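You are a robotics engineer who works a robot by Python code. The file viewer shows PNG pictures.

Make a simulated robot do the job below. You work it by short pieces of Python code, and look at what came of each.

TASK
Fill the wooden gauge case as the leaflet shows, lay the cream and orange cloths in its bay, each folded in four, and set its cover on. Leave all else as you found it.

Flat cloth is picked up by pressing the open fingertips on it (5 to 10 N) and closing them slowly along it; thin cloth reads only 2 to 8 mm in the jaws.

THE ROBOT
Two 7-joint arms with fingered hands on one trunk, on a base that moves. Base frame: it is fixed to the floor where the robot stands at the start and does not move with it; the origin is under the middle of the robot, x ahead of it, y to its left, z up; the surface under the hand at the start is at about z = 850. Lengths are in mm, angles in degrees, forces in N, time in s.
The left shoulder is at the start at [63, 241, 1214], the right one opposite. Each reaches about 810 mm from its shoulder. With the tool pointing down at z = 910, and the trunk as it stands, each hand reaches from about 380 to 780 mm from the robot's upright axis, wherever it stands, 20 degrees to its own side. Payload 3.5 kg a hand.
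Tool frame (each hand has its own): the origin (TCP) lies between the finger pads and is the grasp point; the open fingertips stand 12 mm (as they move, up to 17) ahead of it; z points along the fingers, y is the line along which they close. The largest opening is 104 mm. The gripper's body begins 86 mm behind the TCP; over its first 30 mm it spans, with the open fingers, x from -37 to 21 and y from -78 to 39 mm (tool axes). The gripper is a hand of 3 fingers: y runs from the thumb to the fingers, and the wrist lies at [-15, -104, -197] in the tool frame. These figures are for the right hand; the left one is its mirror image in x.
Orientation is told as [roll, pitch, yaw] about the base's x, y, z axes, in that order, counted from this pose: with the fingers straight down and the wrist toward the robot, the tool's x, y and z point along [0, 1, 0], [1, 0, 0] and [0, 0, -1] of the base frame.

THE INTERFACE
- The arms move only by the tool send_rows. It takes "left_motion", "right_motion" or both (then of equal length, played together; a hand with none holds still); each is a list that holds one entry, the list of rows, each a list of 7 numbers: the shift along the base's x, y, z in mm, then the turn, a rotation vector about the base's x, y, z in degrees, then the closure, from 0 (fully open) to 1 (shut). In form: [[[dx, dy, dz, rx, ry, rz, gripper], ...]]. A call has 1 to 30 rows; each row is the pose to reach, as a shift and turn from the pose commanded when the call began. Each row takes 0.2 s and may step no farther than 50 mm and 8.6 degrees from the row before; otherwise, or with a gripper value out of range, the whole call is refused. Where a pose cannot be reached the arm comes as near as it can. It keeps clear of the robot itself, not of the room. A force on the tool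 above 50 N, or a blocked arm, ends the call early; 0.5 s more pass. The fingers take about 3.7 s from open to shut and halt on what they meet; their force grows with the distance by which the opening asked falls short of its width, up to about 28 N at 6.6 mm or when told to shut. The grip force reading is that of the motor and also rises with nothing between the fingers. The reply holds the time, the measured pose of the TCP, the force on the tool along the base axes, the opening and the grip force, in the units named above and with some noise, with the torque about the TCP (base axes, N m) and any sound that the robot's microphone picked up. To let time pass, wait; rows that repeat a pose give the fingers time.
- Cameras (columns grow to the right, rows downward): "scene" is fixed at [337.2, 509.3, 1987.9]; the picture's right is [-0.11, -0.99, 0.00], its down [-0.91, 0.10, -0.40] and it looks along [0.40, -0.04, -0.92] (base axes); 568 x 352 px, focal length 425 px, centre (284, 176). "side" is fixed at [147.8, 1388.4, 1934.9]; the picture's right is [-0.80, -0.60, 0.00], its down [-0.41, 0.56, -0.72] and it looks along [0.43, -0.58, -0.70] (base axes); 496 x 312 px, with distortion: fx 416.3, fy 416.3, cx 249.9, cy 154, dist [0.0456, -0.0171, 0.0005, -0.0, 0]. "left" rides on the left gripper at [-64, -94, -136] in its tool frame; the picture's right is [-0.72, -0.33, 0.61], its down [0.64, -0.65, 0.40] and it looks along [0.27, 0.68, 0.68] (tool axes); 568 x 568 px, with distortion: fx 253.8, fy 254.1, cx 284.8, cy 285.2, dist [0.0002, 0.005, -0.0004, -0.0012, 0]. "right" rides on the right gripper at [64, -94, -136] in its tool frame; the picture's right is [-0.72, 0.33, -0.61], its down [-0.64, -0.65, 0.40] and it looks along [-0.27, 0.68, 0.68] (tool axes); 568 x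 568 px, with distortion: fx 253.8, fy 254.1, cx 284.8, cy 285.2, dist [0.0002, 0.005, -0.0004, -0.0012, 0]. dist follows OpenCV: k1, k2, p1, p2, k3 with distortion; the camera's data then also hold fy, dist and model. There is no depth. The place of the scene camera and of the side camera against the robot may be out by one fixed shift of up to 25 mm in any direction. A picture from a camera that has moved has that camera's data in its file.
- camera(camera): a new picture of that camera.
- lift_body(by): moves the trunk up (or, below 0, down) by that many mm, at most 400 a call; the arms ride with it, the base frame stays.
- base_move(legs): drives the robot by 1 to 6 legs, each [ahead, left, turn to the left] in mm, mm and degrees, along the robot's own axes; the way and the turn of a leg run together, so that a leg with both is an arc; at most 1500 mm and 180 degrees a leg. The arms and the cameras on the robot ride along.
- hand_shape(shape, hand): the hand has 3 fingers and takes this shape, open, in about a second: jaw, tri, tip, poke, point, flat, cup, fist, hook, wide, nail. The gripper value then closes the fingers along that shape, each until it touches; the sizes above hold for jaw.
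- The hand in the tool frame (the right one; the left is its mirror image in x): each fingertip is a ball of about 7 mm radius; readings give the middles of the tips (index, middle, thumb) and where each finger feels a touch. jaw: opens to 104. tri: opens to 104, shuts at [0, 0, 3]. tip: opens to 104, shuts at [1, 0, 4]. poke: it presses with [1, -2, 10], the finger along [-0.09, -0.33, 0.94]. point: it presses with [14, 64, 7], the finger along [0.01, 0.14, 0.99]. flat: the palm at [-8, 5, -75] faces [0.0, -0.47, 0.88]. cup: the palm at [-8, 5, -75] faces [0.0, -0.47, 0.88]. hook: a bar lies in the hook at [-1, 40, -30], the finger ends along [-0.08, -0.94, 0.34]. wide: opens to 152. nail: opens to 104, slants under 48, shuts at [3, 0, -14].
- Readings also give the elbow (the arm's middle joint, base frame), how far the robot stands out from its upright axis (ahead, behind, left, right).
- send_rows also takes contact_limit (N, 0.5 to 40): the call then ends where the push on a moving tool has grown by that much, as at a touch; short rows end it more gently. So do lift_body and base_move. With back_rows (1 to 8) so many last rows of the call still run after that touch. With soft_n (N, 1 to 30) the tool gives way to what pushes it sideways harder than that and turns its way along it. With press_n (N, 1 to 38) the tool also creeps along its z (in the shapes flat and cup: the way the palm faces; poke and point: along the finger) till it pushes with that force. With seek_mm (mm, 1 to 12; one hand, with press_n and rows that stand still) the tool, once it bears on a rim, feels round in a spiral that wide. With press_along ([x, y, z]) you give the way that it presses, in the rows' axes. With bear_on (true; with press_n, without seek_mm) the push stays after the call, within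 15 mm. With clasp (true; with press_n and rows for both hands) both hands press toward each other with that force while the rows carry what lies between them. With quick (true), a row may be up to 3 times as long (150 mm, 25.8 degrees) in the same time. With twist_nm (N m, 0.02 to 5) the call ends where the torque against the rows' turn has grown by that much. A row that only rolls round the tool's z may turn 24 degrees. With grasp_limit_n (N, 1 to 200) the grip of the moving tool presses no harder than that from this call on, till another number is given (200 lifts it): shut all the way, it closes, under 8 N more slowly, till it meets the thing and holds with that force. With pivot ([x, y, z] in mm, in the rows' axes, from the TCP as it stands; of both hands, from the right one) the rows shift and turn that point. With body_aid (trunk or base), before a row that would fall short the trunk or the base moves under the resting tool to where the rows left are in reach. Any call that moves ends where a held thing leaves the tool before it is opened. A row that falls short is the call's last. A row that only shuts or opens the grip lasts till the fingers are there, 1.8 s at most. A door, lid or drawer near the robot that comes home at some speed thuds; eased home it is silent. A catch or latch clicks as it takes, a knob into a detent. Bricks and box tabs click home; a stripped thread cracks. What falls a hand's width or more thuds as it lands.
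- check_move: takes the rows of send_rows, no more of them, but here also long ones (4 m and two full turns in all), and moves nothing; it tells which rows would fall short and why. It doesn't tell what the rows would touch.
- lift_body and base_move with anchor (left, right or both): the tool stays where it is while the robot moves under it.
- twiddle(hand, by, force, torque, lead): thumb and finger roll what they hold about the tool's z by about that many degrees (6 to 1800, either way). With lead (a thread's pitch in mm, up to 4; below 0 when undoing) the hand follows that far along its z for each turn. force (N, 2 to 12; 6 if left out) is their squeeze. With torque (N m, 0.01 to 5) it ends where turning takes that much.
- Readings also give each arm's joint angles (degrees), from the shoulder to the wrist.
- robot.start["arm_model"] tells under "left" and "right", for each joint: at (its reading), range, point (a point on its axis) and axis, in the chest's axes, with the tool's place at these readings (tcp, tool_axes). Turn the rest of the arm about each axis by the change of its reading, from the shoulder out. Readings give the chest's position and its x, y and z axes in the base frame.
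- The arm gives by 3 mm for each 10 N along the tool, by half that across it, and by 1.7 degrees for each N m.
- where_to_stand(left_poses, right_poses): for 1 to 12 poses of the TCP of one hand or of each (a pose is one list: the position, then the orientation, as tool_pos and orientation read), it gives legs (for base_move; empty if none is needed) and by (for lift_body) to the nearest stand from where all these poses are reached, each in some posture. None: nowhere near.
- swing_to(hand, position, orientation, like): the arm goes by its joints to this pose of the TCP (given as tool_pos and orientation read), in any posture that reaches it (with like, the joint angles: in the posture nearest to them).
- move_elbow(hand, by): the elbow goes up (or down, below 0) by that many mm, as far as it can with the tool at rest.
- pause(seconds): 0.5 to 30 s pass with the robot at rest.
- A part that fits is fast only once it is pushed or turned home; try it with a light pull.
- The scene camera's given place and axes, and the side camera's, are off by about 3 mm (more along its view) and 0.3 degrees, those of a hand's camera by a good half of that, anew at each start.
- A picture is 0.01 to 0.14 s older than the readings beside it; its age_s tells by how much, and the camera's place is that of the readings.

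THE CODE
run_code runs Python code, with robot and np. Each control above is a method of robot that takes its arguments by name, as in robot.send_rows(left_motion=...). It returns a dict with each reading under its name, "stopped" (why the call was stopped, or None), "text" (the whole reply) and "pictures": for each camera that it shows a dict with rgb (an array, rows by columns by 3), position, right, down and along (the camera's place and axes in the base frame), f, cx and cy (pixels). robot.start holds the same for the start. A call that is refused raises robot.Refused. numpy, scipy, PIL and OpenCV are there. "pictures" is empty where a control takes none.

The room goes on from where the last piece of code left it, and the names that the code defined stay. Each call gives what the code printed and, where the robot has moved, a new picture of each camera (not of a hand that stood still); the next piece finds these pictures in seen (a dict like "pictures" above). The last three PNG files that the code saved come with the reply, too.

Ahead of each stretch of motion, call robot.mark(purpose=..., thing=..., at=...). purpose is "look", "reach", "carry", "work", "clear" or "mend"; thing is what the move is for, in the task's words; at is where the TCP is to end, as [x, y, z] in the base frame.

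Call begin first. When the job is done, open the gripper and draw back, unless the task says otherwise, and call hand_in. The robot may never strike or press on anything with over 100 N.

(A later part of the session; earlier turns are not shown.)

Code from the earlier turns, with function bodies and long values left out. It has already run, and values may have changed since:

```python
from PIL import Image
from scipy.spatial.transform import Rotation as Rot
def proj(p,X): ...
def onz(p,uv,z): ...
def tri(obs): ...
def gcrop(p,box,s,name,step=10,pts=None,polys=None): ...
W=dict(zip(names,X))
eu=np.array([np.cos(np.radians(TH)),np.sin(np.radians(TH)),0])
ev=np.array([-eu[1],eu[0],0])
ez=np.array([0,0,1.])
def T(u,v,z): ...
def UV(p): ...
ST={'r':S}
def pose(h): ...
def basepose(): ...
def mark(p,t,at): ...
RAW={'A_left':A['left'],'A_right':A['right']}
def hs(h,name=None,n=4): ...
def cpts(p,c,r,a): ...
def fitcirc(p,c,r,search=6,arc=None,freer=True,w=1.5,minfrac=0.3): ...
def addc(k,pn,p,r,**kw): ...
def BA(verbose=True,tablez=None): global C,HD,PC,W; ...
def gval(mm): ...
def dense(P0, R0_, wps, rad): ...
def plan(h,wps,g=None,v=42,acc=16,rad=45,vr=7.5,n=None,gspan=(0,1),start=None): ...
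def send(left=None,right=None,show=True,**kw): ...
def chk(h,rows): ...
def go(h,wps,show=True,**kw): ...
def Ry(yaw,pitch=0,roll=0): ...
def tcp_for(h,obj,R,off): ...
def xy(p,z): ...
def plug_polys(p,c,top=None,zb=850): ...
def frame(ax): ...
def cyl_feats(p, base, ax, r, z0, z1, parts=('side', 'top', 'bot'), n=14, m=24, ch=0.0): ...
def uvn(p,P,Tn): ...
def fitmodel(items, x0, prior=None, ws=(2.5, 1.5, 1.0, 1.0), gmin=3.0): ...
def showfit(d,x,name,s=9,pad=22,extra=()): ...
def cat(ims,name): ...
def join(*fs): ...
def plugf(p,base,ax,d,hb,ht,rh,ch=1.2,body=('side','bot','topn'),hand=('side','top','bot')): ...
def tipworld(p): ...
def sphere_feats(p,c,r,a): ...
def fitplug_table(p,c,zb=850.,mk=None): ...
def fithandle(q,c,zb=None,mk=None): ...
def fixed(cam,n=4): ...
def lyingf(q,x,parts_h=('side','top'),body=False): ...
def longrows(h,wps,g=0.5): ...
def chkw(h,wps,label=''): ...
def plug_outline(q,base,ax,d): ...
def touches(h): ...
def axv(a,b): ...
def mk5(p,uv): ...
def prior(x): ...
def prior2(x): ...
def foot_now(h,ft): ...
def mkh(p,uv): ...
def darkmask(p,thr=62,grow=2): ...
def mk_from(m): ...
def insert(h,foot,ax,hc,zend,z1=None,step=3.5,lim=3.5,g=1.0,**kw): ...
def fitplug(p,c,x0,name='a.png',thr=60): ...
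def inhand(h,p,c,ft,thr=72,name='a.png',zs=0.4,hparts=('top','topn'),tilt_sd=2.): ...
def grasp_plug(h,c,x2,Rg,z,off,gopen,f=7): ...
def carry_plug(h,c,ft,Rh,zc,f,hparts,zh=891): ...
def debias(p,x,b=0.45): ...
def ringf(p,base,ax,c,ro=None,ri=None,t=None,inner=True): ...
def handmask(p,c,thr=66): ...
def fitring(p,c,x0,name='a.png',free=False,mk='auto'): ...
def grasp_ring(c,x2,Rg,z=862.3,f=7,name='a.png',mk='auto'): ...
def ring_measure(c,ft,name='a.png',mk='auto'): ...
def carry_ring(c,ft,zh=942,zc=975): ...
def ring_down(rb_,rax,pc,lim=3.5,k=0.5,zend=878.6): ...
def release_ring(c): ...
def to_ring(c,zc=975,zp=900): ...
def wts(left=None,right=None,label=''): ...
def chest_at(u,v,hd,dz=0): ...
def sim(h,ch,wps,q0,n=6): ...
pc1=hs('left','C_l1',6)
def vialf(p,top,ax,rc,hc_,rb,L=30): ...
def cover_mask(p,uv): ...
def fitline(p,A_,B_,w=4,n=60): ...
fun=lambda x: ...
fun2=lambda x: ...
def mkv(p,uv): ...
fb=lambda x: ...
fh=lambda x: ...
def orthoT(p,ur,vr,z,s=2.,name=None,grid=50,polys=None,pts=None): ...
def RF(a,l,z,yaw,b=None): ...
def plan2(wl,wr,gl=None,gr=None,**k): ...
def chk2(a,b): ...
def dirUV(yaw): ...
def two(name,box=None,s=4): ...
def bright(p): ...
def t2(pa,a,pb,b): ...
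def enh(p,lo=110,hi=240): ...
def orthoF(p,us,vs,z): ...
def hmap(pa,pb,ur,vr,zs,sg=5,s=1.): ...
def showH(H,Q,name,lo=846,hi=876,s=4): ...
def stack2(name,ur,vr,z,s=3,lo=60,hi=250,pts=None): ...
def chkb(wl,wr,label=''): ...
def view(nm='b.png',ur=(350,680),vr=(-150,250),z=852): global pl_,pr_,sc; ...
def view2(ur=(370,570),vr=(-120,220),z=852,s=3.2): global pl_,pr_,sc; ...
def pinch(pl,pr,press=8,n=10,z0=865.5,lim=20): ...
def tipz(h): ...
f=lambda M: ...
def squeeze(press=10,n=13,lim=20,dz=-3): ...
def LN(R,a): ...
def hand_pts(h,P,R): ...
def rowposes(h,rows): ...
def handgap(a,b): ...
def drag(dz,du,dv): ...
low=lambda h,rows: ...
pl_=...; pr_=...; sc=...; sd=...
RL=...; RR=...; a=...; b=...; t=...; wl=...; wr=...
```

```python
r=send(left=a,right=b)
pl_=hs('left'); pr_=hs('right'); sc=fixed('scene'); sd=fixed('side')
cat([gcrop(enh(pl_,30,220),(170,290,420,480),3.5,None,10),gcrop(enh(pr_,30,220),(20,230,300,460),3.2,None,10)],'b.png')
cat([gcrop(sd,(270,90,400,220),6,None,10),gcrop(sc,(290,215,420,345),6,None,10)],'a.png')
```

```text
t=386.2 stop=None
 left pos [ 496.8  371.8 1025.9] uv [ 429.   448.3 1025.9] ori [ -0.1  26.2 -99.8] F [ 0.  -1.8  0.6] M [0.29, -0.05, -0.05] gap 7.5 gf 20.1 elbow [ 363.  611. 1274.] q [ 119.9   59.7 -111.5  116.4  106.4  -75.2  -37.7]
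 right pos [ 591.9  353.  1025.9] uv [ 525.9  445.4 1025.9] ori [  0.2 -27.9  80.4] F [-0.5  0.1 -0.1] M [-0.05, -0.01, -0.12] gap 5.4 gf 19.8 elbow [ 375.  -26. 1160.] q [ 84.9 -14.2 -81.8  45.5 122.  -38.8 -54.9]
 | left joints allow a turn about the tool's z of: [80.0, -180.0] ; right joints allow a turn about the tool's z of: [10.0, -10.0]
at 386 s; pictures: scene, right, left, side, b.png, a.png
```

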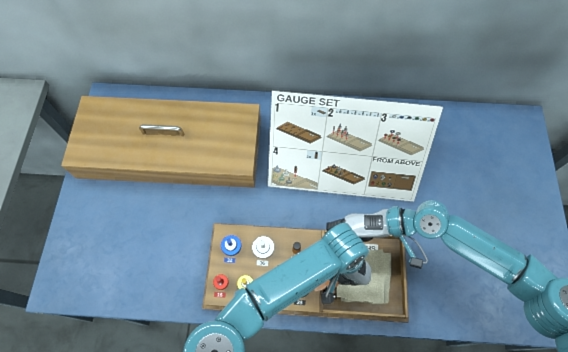

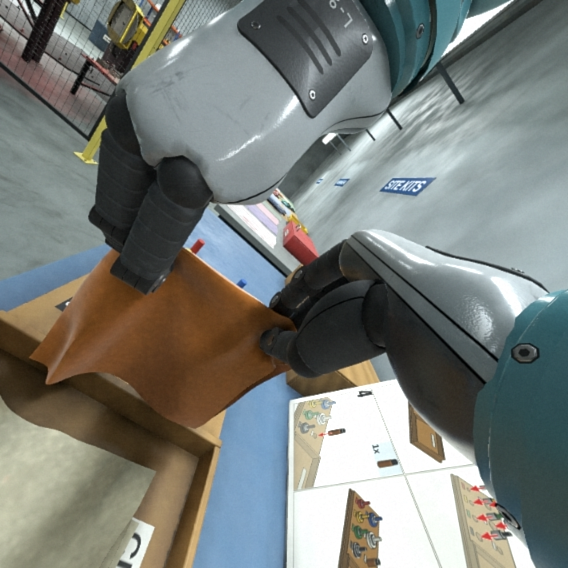

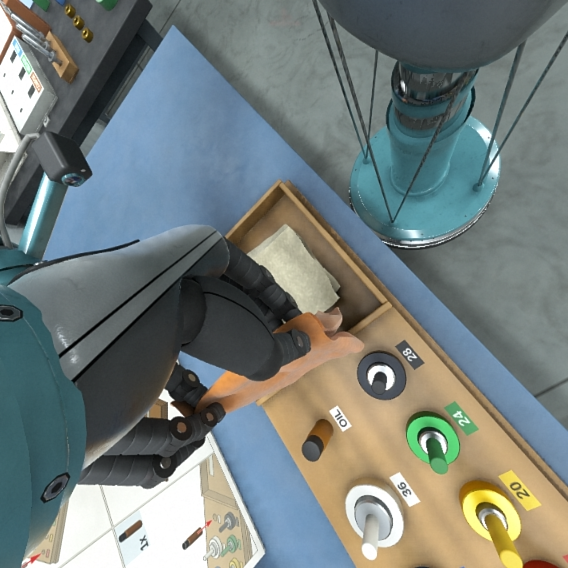

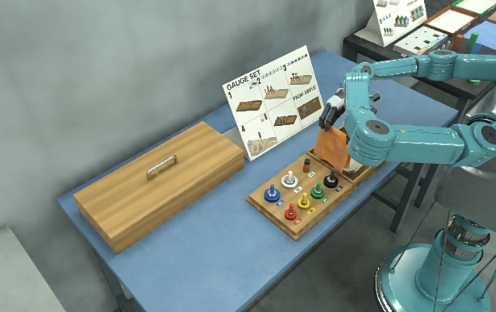

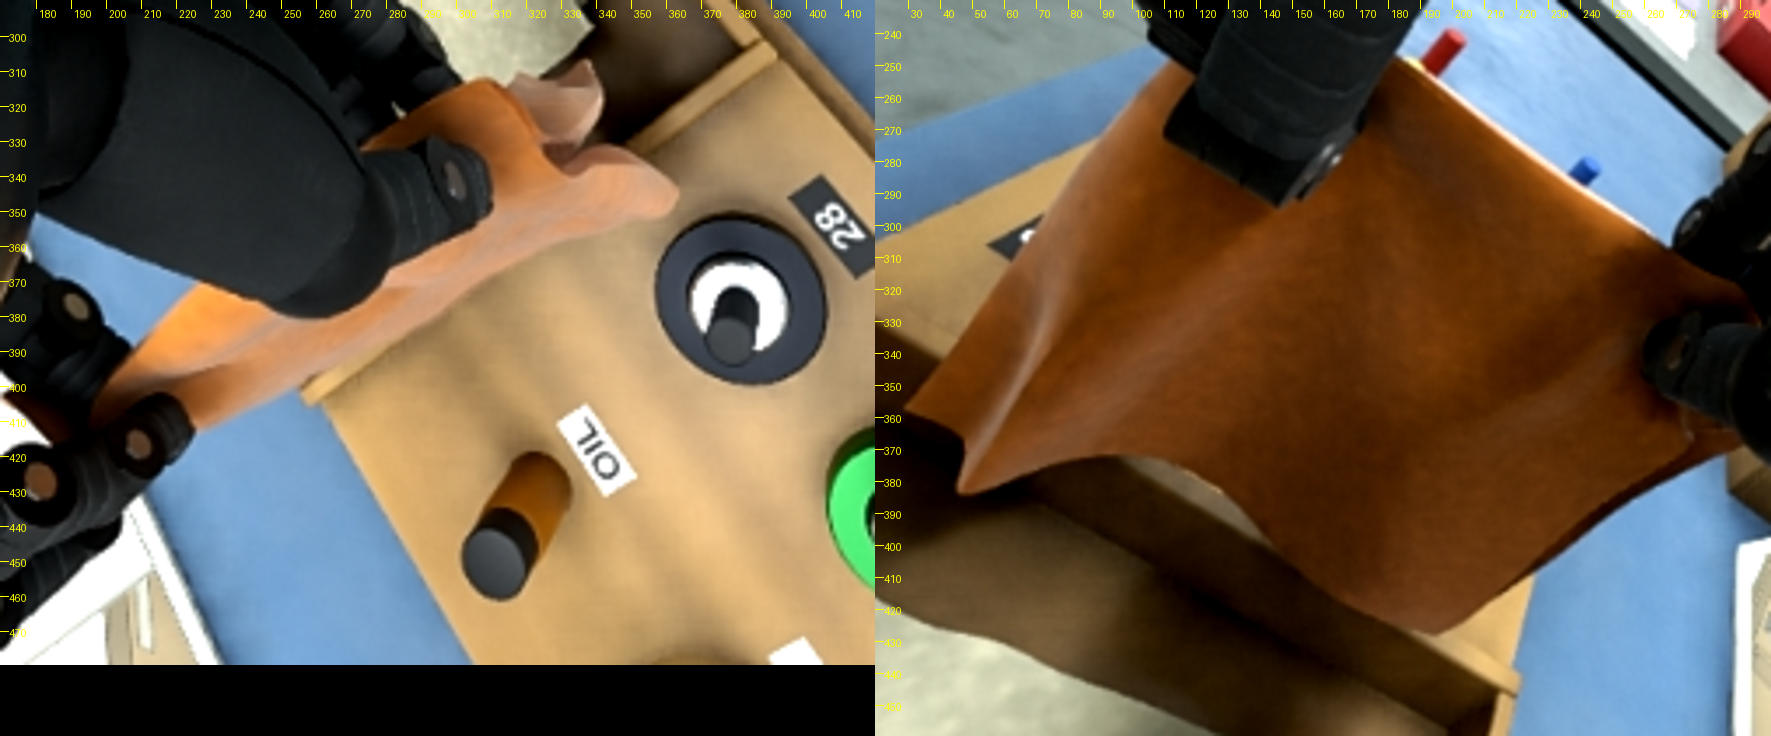

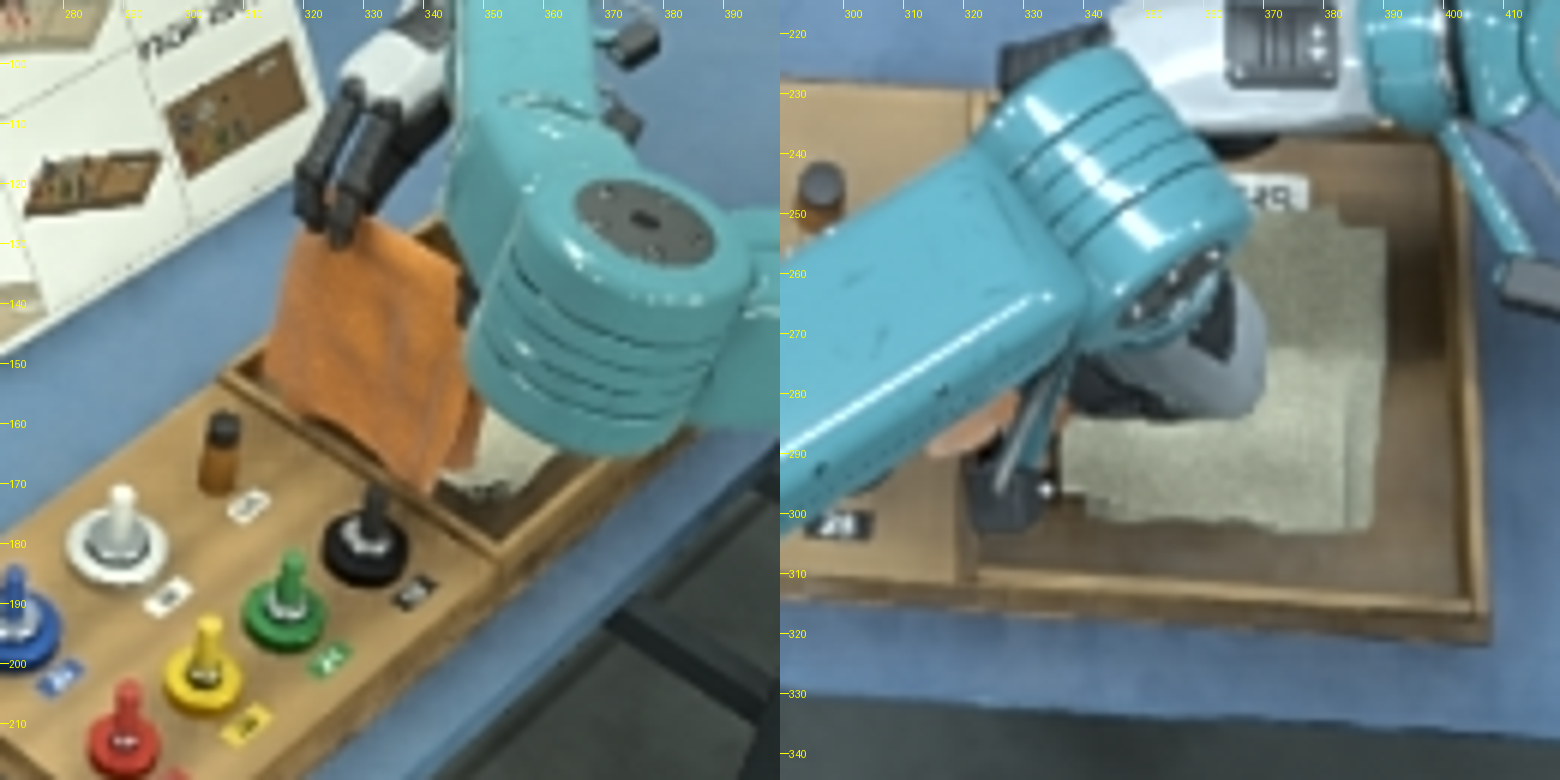

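```python
RLe=LN(Ry(-90,-1),22); RRe=LN(Ry(90,-1),22)
wl=[(T(429,442,1003),None),(T(429,415,978),None),(T(429,315,900),RLe)]
wr=[(T(526,440,1003),None),(T(526,413,978),None),(T(526,313,900),RRe)]
a,b=plan2(wl,wr,gl=1,gr=1,v=14,acc=6,rad=12); chk2(a,b)
r=send(left=a,right=b)
pl_=hs('left'); pr_=hs('right'); sc=fixed('scene'); sd=fixed('side')
cat([gcrop(sd,(290,105,400,200),7,None,10),gcrop(sc,(305,220,420,330),7,None,10)],'a.png')
stack2('c.png',(360,600),(230,500),878,3,40,255)
```

```text
check 16 every row is in reach | []
t=390.1 stop=None
 left pos [475.  239.6 899.7] uv [429.2 314.3 899.7] ori [  0.   21.1 -99.5] F [-1.   0.1  0.6] M [0.05, -0.18, 0.01] gap 7.5 gf 20.2 elbow [ 437.  515. 1228.] q [ 102.2   37.9 -115.4  112.2   90.9  -52.7  -18.7]
 right pos [570.4 222.8 899.8] uv [526.1 313.4 899.8] ori [  0.  -23.2  80.4] F [-0.3  0.8  0.2] M [-0.1, 0.0, -0.06] gap 5.4 gf 20.0 elbow [ 354. -136. 1094.] q [ 72.5   7.5 -85.2  64.1 118.5 -36.7 -62.1]
 | left joints allow a turn about the tool's z of: [80.0, -160.0] ; right joints allow a turn about the tool's z of: [10.0, -30.0]
at 390 s; pictures: scene, right, left, side, a.png, c.png
```

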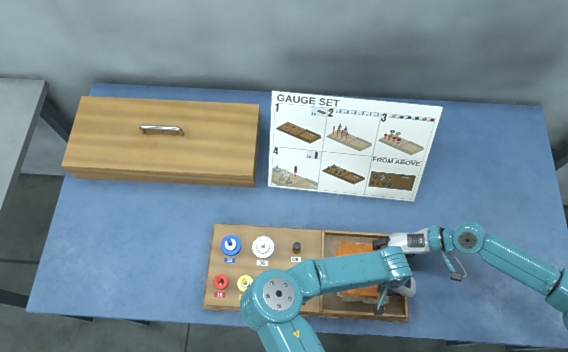

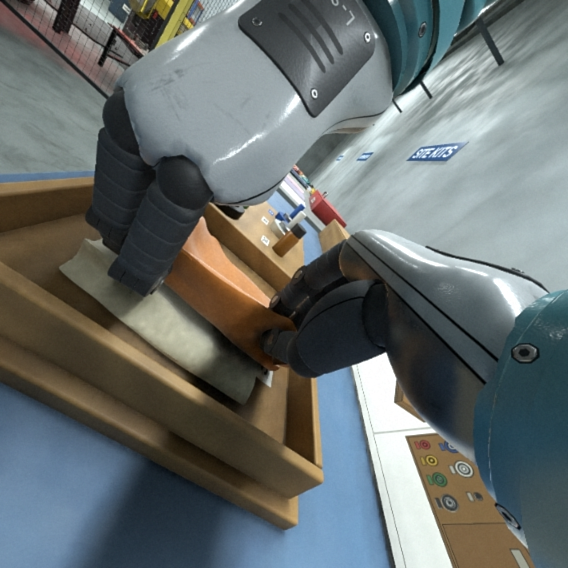

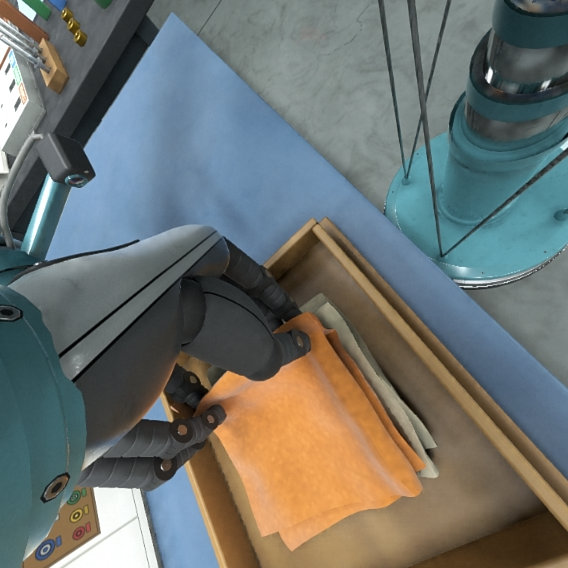

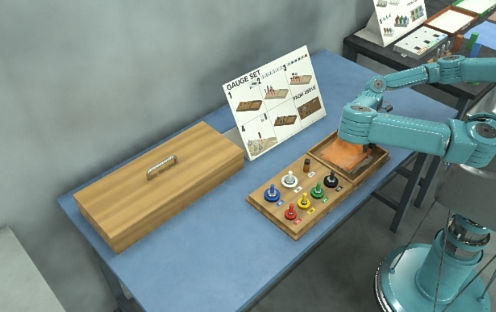

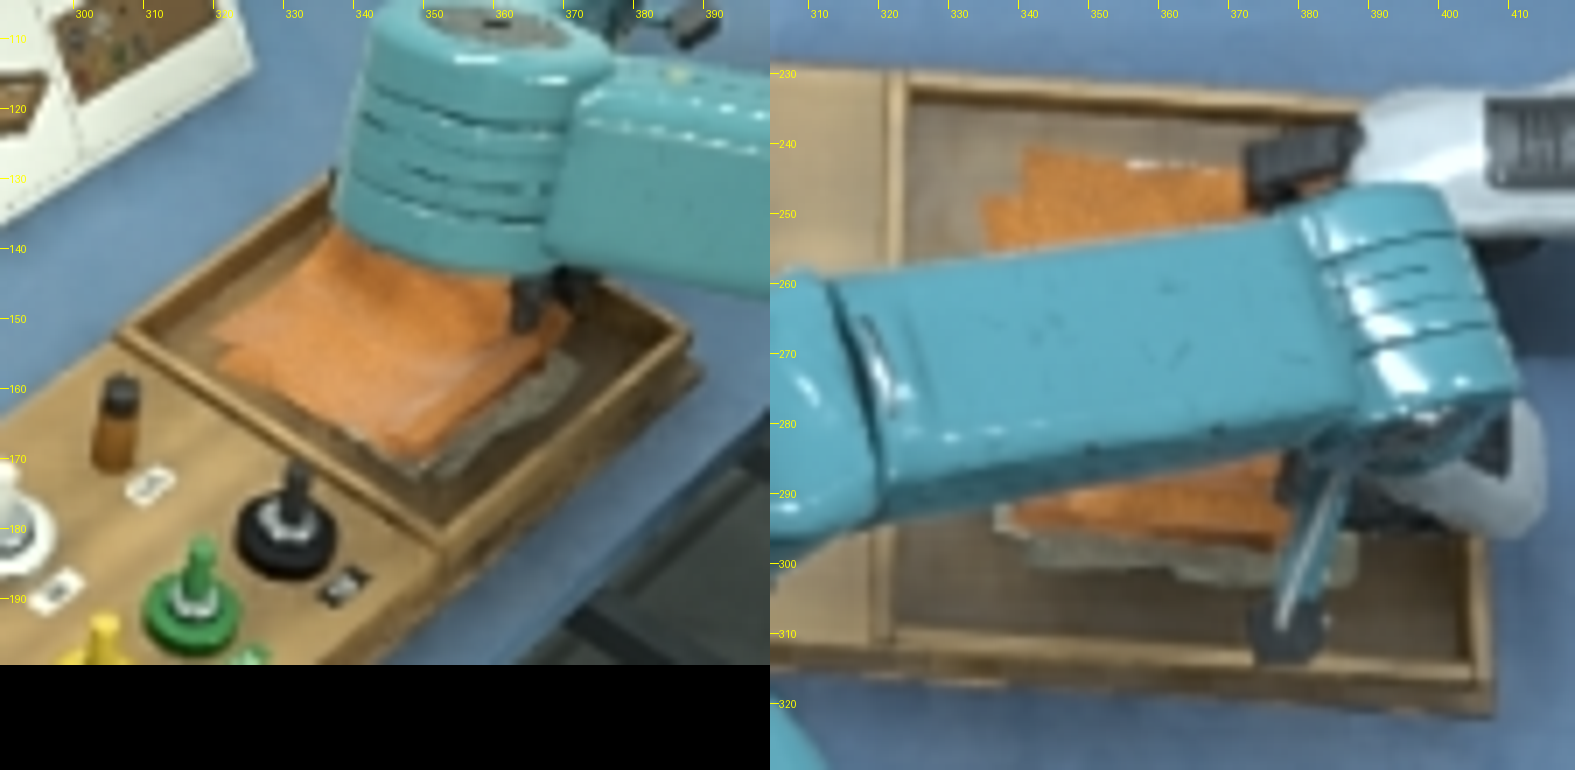

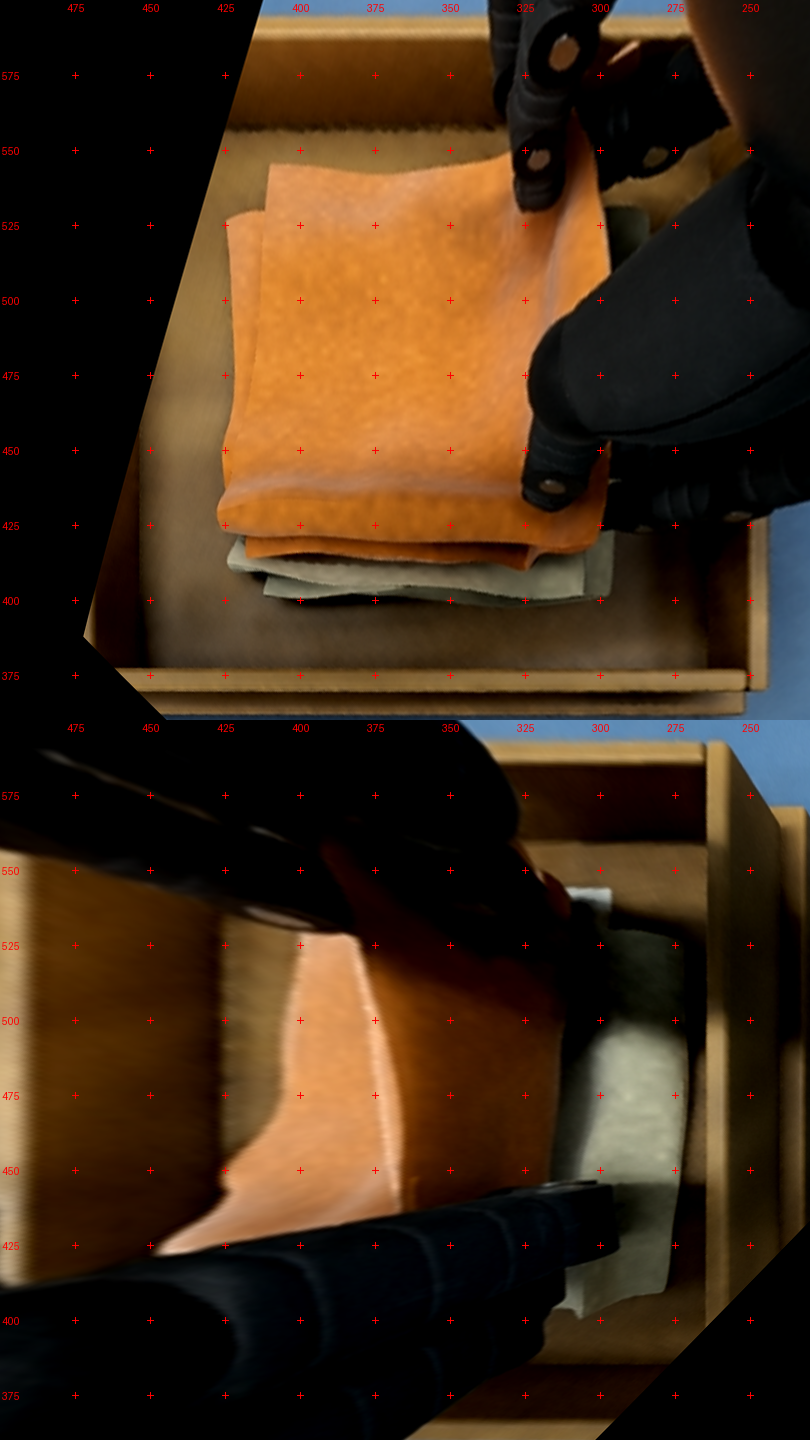

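```python
g=gval(26)
d=T(0,-4,-7)
A=[[*map(float,d*f),0,0,0,gg] for f,gg in ((0.6,1),(1,1),(1,g),(1,g),(1,g),(1,g))]
mark('clear','orange cloth, in the bay',T(429,262,962))
r=send(left=A,right=A,show=False)
pL=UV(pose('left')[0]); pR=UV(pose('right')[0])
D=[np.array(x) for x in ((0,-6,12),(0,-24,35),(0,-48,70))]
a,b=plan2([(T(*(pL+x)),None) for x in D],[(T(*(pR+x)),None) for x in D],v=14,acc=6,rad=12)
r=send(left=a,right=b)
pl_=hs('left','bay_l',8); pr_=hs('right','bay_r',8); sc=fixed('scene',8); sd=fixed('side',8)
cat([gcrop(sd,(290,105,400,200),7,None,10),gcrop(sc,(305,220,420,330),7,None,10)],'a.png')
stack2('c.png',(360,600),(230,500),875,3,40,255)
```

```text
t=394.1 stop=None
 left pos [466.2 188.2 962.8] uv [429.  262.2 962.8] ori [  0.   21.1 -99.5] F [-0.7 -0.3 -0.4] M [0.07, -0.13, 0.0] gap 27.2 gf 0.1 elbow [ 447.   478.1 1261. ] q [ 108.4   30.5 -109.8  111.5   98.1  -58.   -13.1]
 right pos [561.7 171.7 963.7] uv [525.9 261.6 963.7] ori [  0.  -23.2  80.4] F [-0.6  0.7 -1.1] M [0.05, -0.02, -0.12] gap 25.5 gf 0.2 elbow [ 349. -197. 1131.] q [ 79.7  19.2 -85.3  78.9 118.8 -38.4 -53.6]
 | left joints allow a turn about the tool's z of: [80.0, -170.0] ; right joints allow a turn about the tool's z of: [20.0, -60.0]
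at 394 s; pictures: scene, right, left, side, a.png, c.png
```

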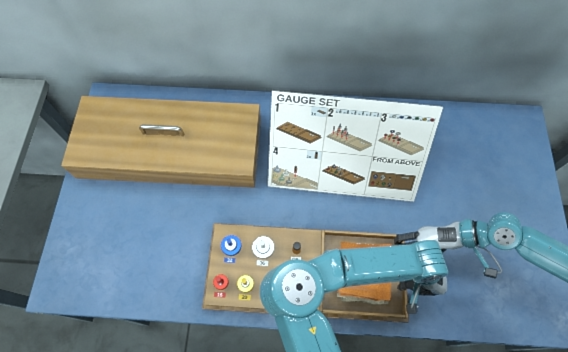

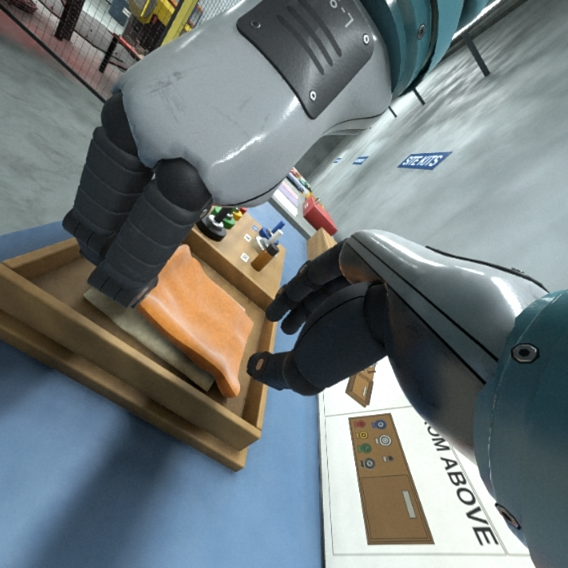

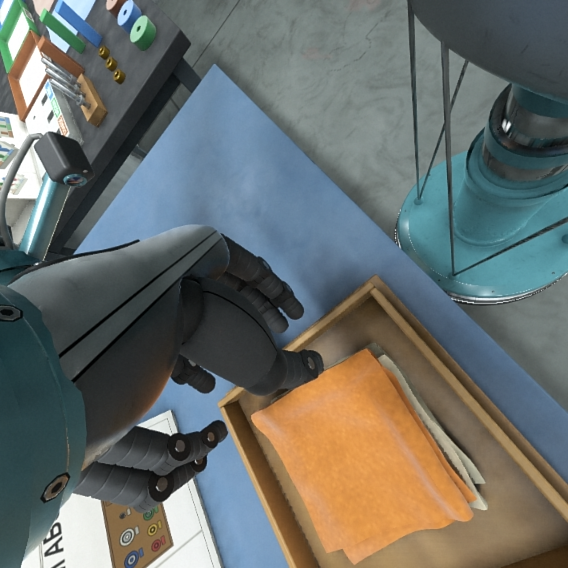

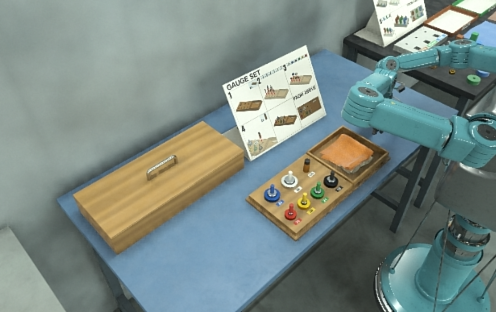

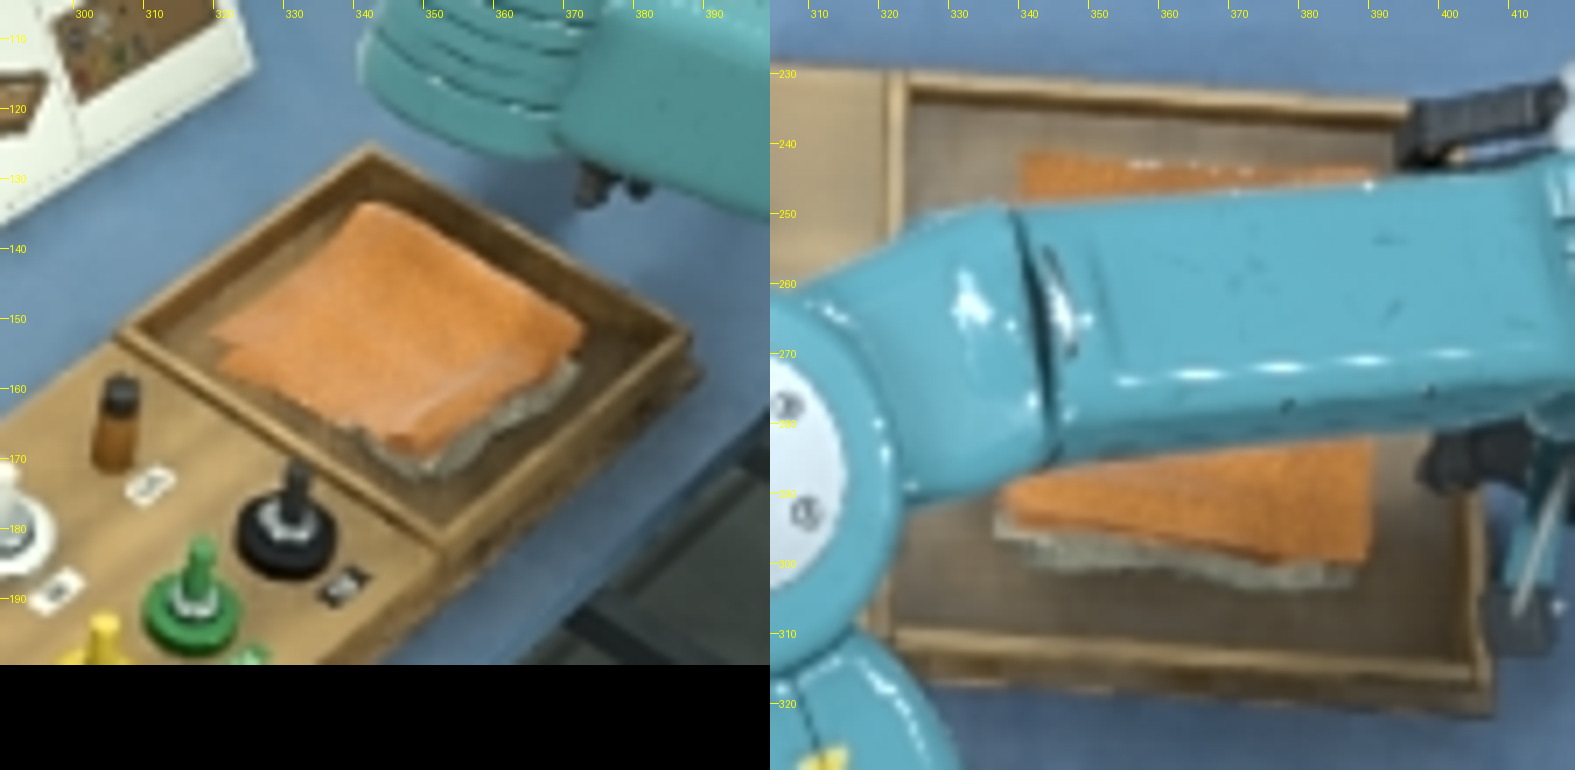

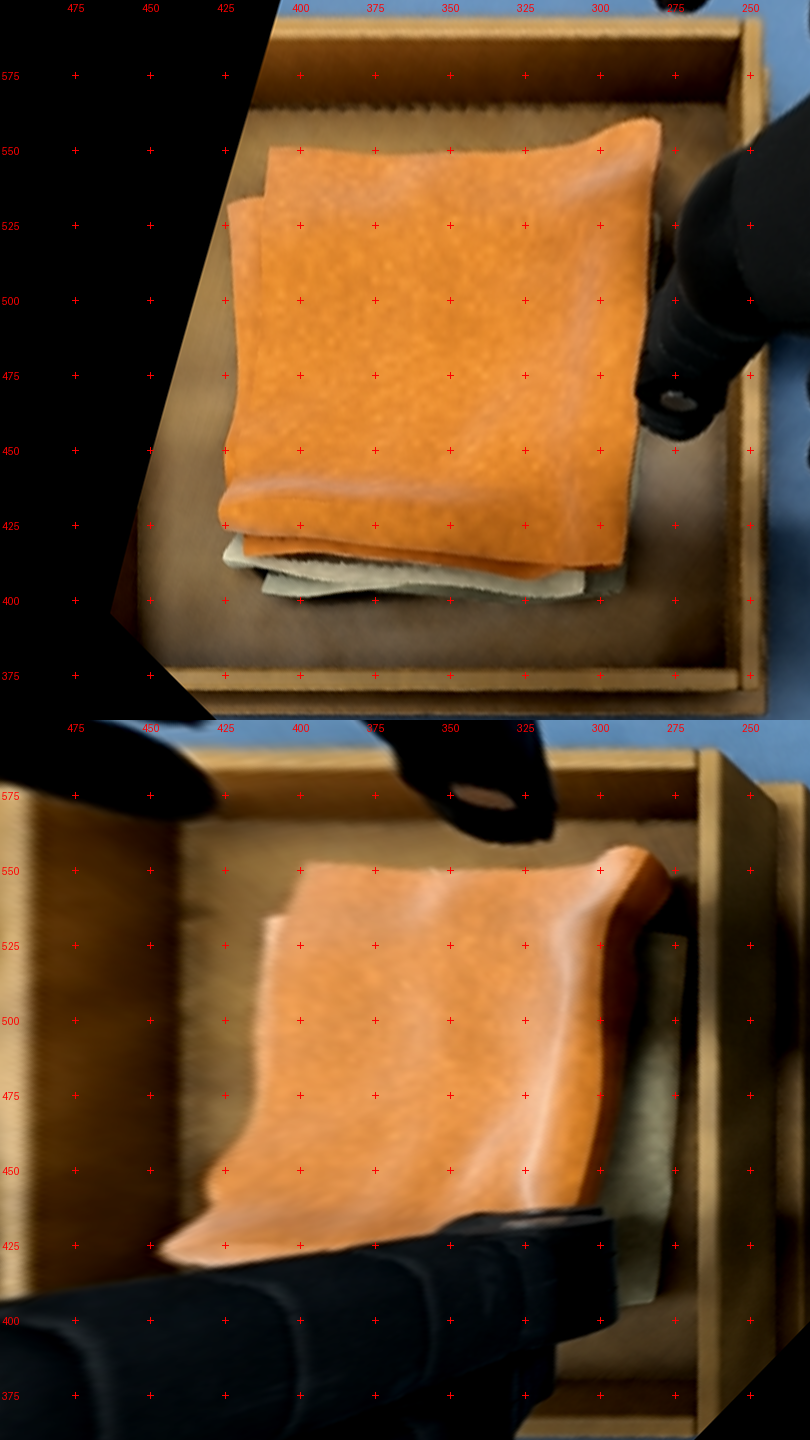

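```python
print({k:np.round(UV(v),1).tolist() for k,v in W.items() if k.startswith(('cv','hd','pl','bl','bay'))})
print(list(W.keys())); print(list(RAW.keys()))
cat([gcrop(sc,(55,85,270,195),4,None,10)],'a.png'); gcrop(sd,(65,110,255,260),6,'b.png',10)
Image.fromarray(pc1['rgb']).resize((1136,1136),Image.BICUBIC).save('c.png')
```

```text
{'plNR': [361.4, 241.2, 859.4], 'cvFL': [932.5, 1194.8, 938.7], 'cvFR': [937.1, 666.7, 938.8], 'cvNL': [704.3, 1193.3, 937.5], 'cvNR': [708.4, 664.7, 937.3], 'cvNLb': [703.9, 1185.8, 851.3], 'cvNRb': [706.1, 662.9, 852.4], 'hdL': [818.2, 978.7, 972.7], 'hdR': [821.2, 872.3, 969.1], 'hdLb': [820.6, 980.0, 935.8], 'hdRb': [820.6, 870.6, 937.7], 'blkFL': [583.0, 761.1, 879.0], 'blkNL': [370.5, 761.9, 879.0]}
['cTL', 'cTR', 'cBR', 'cBL', 'gtop', 'ytop', 'wtop', 'rimFR', 'lfBR', 'lfBL', 'crFL', 'orNL', 'orNR', 'orFR', 'lfTR', 'crNL', 'plNR', 'hB', 'hW', 'hO', 'hR', 'hY', 'hG', 'hK', 'rY', 'rK', 'rB', 'rW', 'rG', 'rR', 'ktop', 'btop', 'rtop', 'cvFL', 'cvFR', 'cvNL', 'cvNR', 'cvNLb', 'cvNRb', 'vial', 'hdL', 'hdR', 'hdLb', 'hdRb', 'tFL', 'blkFL', 'blkNL', 'wtop_old']
['A_left', 'A_right', 'B_left', 'B_right', 'scene', 'side', 'B_r1', 'B_r2', 'B_r3', 'B_r4', 'B_r5', 'B_l2', 'B_r6', 'B_r7', 'B_r8', 'B_r9', 'B_r10', 'B_r11', 'B_l3', 'B_l4', 'B_l5', 'C_l1', 'C_l2', 'C_l3', 'C_l4', 'D_l1', 'D_r1', 'f1l', 'f1r', 'bay_l', 'bay_r']
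at 394 s; pictures: a.png, b.png, c.png
```

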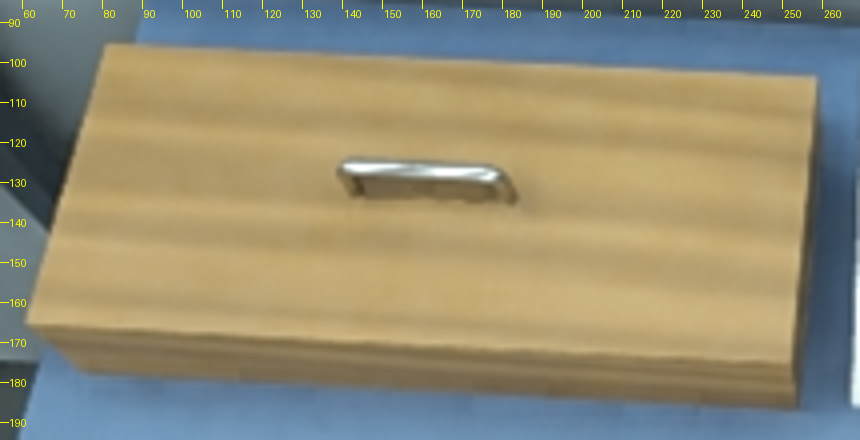

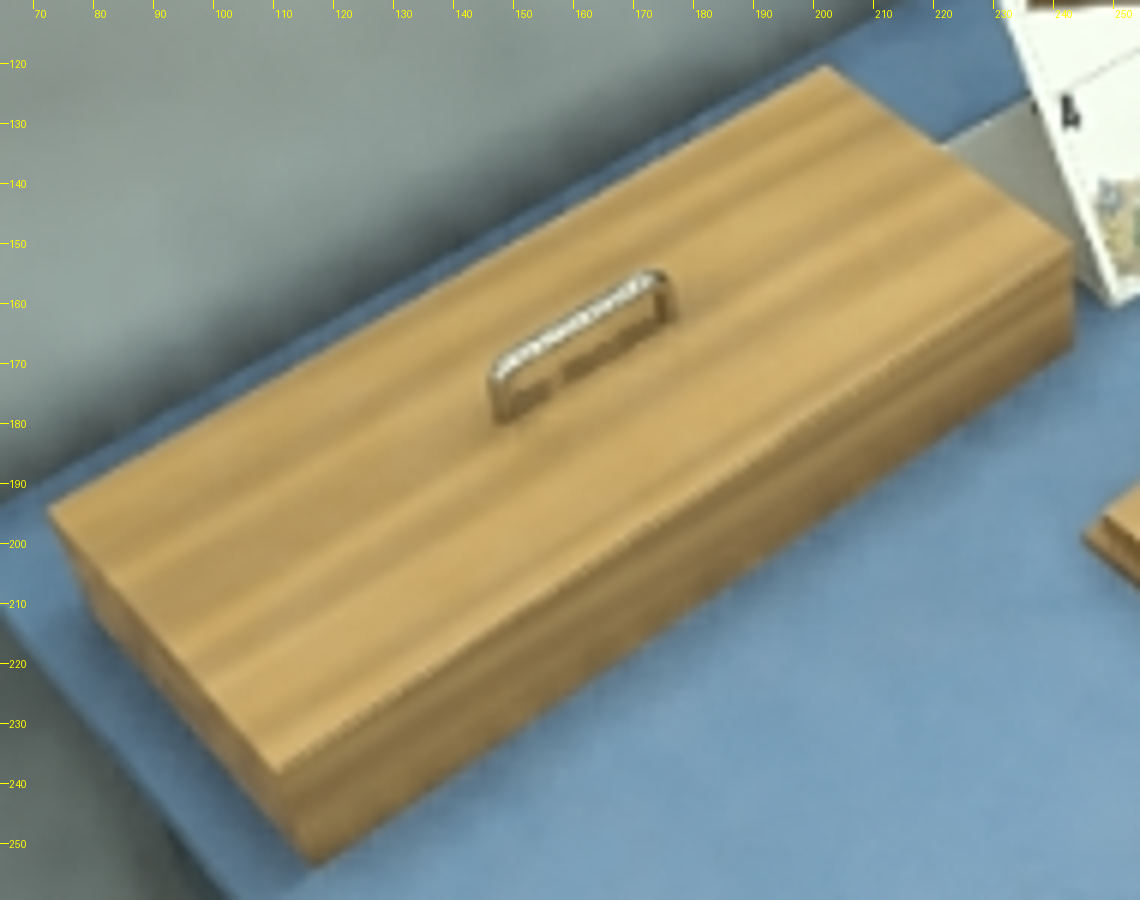

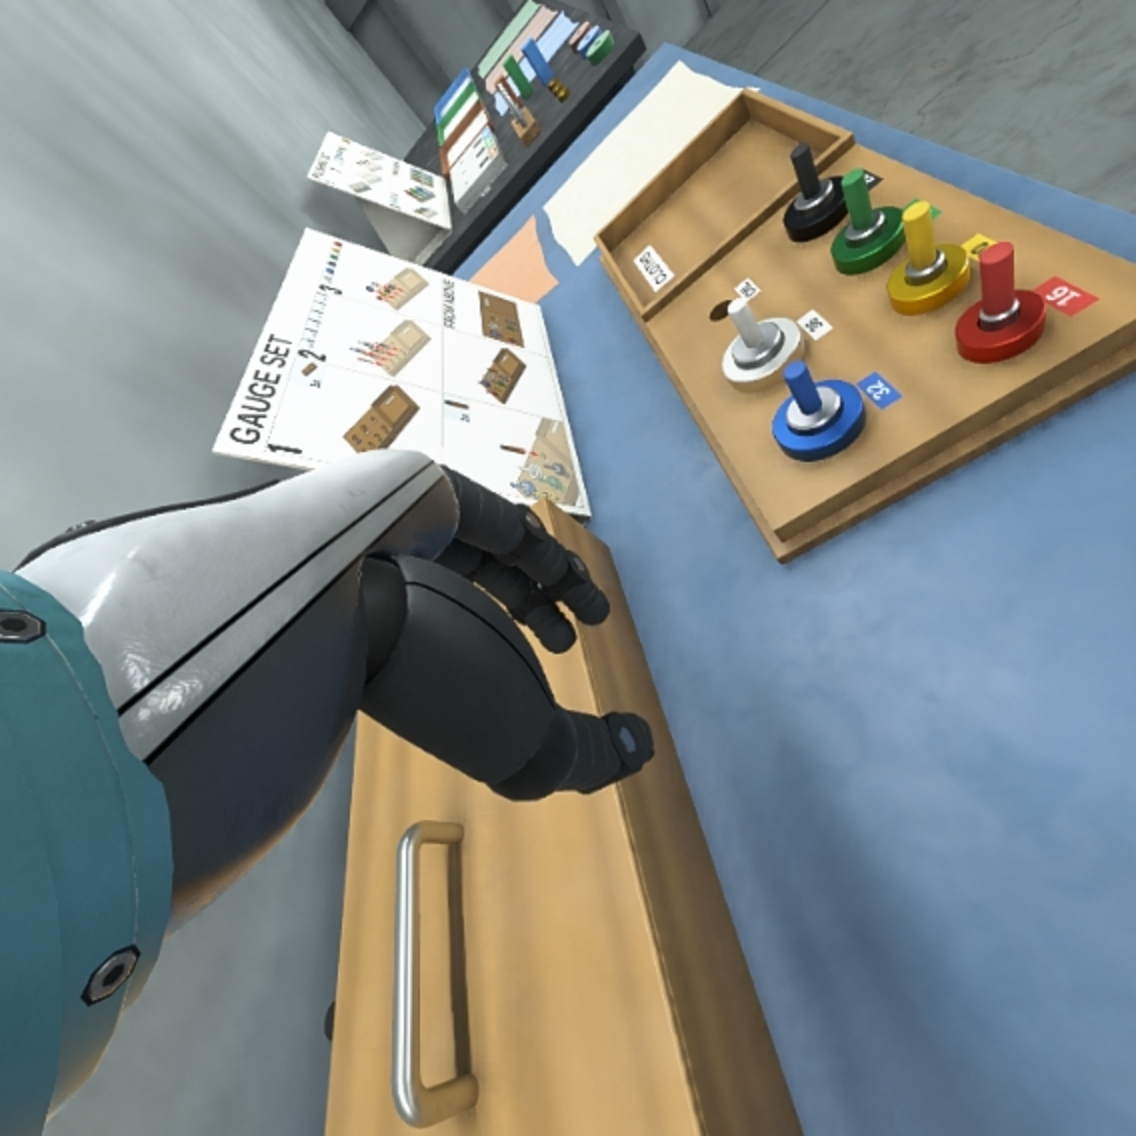

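```python
def Rtab(yaw,roll=0,pitch=0):   # roll about u, pitch about v, in table axes
    B=np.c_[eu,ev,ez]; return B@Rot.from_euler('xyz',[roll,pitch,yaw],degrees=True).as_matrix()
def boxedges(c,R,hw,hl,z0,z1,names,n=40,m=0.04):
    K={'N':-1,'F':1,'L':1,'R':-1}; Ps=[];Ts=[]
    for nm in names:
        rng=(m,1-m)
        if isinstance(nm,tuple): nm,rng=nm[0],nm[1:]
        if nm[0] in 'tb':
            z=z1 if nm[0]=='t' else z0
            if nm[1] in 'NF': A=[K[nm[1]]*hw,-hl,z];B=[K[nm[1]]*hw,hl,z]
            else: A=[-hw,K[nm[1]]*hl,z];B=[hw,K[nm[1]]*hl,z]
            k=n
        else:
            A=[K[nm[1]]*hw,K[nm[2]]*hl,z0];B=[K[nm[1]]*hw,K[nm[2]]*hl,z1]; k=max(6,n//4); rng=(max(rng[0],.12),min(rng[1],.88))
        A=c+R@np.array(A,float);B=c+R@np.array(B,float)
        Ps.append(A+np.linspace(*rng,k)[:,None]*(B-A)); Ts.append(np.tile((B-A)/np.linalg.norm(B-A),(k,1)))
    return np.concatenate(Ps),np.concatenate(Ts)
def drawfit(p,P,box,s,name=None,extra=None):
    return gcrop(p,box,s,name,None,pts=None if P is None else proj(p,P))
cov=lambda names:(lambda x:boxedges(T(x[0],x[1],850),Rtab(x[2]),x[3]/2,x[4]/2,0,x[5],names))
items=[(sc,cov(['tF','tL','tR','tN','bN','vNL','vNR']),None),(sd,cov(['tF','tL','tR','tN','bN','bL','vFL','vNR']),None)]
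x,sd_,data,res=fitmodel(items,[821,929,0.45,229,529,88]); print(np.round(x,2),np.round(sd_,2),res)
items2=items+[(pc1,cov([('tF',0.4,0.62),('tN',0.3,0.62),('bN',0.05,0.6)]),None)]
x2,sd_,data,res=fitmodel(items2,x); print(np.round(x2,2),np.round(sd_,2),res)
XC=x2
cat([drawfit(sc,items[0][1](x2)[0],(55,85,270,195),3.5),drawfit(sd,items[1][1](x2)[0],(65,110,255,260),4)],'a.png')
drawfit(pc1,items2[2][1](x2)[0],(140,230,420,568),3,'b.png');
```

```text
[821.5 930.1   0.3 230.2 528.8  87.6] [0.1 0.1 0.  0.2 0.2 0.2] 0.14289249199789938
[821.9 930.1   0.4 229.6 528.6  88.3] [0.1 0.1 0.  0.2 0.1 0.1] 0.14505539797522077
at 394 s; pictures: a.png, b.png
```

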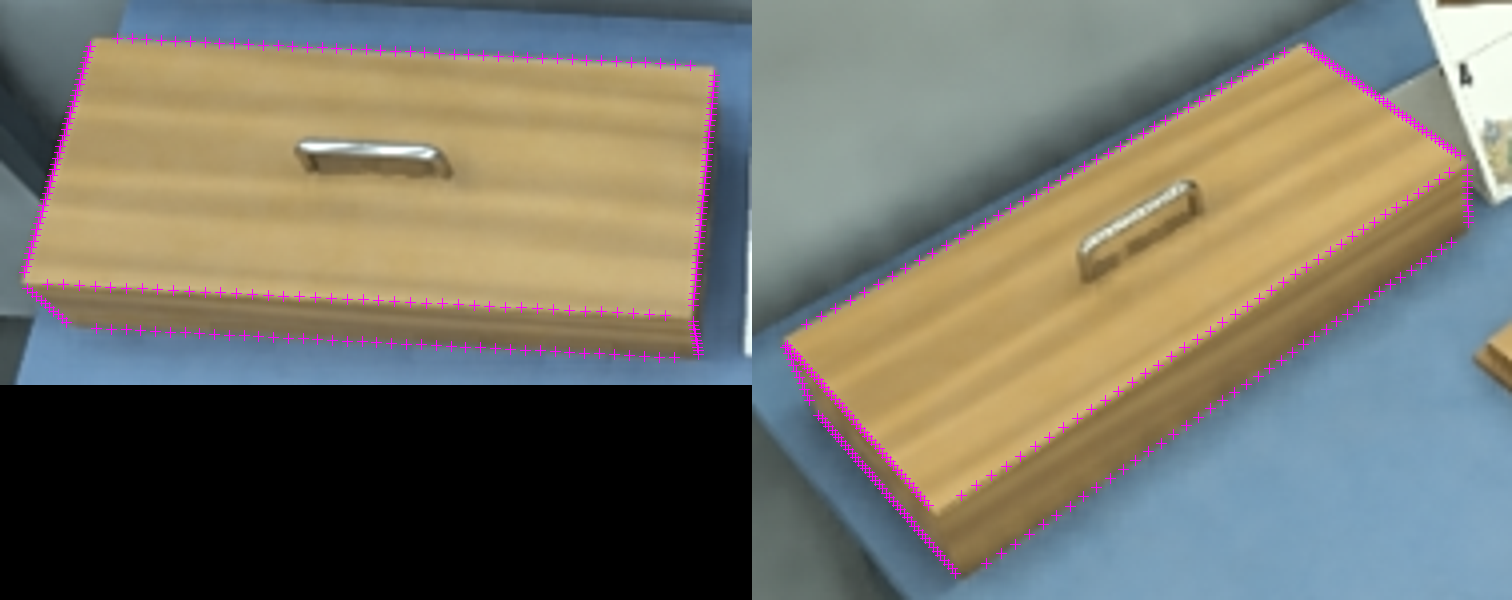

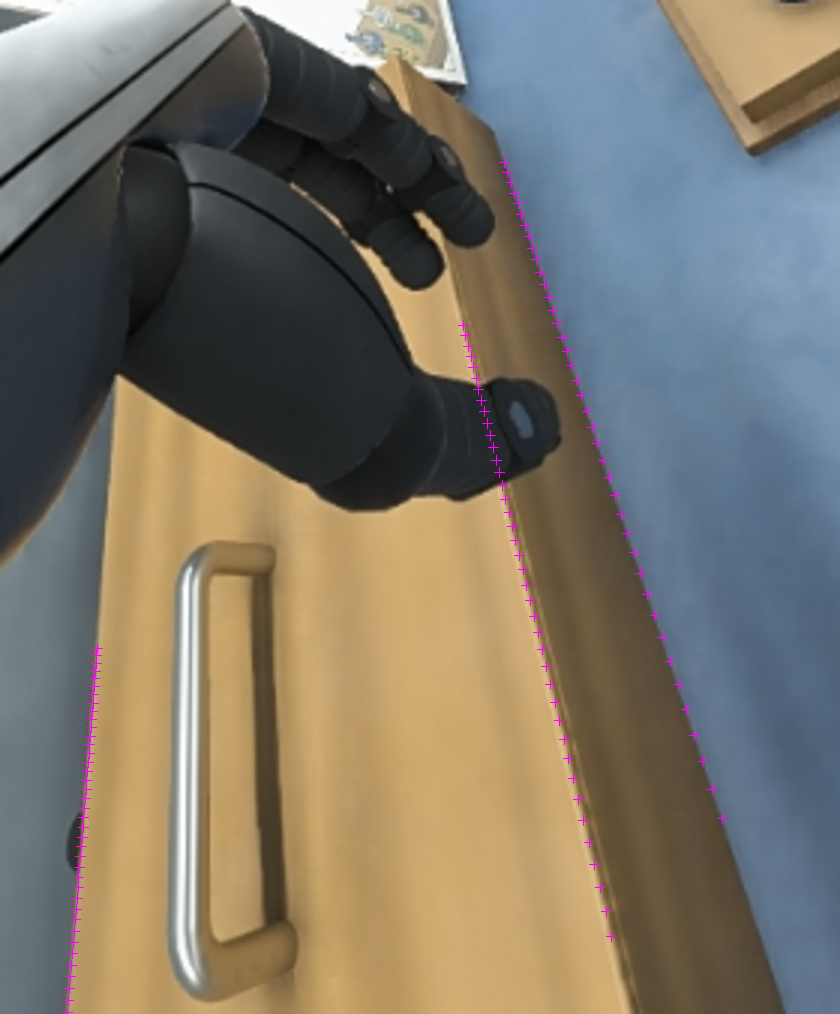

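```python
import inspect
print(pose('left'),pose('right'))
print(basepose())
print(ST['r']['text'])
```

```text
<lambda> (names)
(array([466.2, 188.2, 962.8]), array([[ 1. , -0.2,  0.1],
       [-0.2, -0.9,  0.4],
       [ 0. , -0.4, -0.9]])) (array([561.7, 171.7, 963.7]), array([[-1. ,  0.2,  0.1],
       [ 0.2,  0.9,  0.4],
       [ 0. ,  0.4, -0.9]]))
[ 59.5 164.6  -9.3]
clock: 394.1
left_tool_pos: [466.2, 188.2, 962.8]
left_orientation: [0.0, 21.1, -99.5]
left_ft_force: [-0.7, -0.3, -0.4]
left_moment: [0.07, -0.13, 0.0]
left_finger_gap: 27.2
left_grasp_force: 0.1
left_shape: jaw
left_fingertips: [[-6.3, 22.4, 3.8], [11.4, 20.3, 4.1], [0.0, -21.8, 2.7]]
left_joint angles: [108.4, 30.5, -109.8, 111.5, 98.1, -58.0, -13.1]
left_elbow: [447.0, 478.1, 1261.0]
right_tool_pos: [561.7, 171.7, 963.7]
right_orientation: [0.0, -23.2, 80.4]
right_ft_force: [-0.6, 0.7, -1.1]
right_moment: [0.05, -0.02, -0.12]
right_finger_gap: 25.5
right_grasp_force: 0.2
right_shape: jaw
right_fingertips: [[5.7, 20.3, 4.6], [-10.7, 20.4, 3.9], [-0.7, -20.6, 3.1]]
right_joint angles: [79.7, 19.2, -85.3, 78.9, 118.8, -38.4, -53.6]
right_elbow: [349.0, -197.0, 1131.0]
left joints allow a turn about the tool's z of: [80.0, -170.0]
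right joints allow a turn about the tool's z of: [20.0, -60.0]
trunk travel left (down, up): [-312.0, 442.0]
robot x, y, heading: [59.5, 164.6, -9.2]
stands out: [560.0, 240.0, 440.0, 380.0]
chest position: [101.5, 159.6, 1217.8]
chest axes: [[0.98, -0.1599, -0.118], [0.1611, 0.9869, 0.0001], [0.1165, -0.0191, 0.993]]
at 394 s; pictures: none, as the robot has not moved
```

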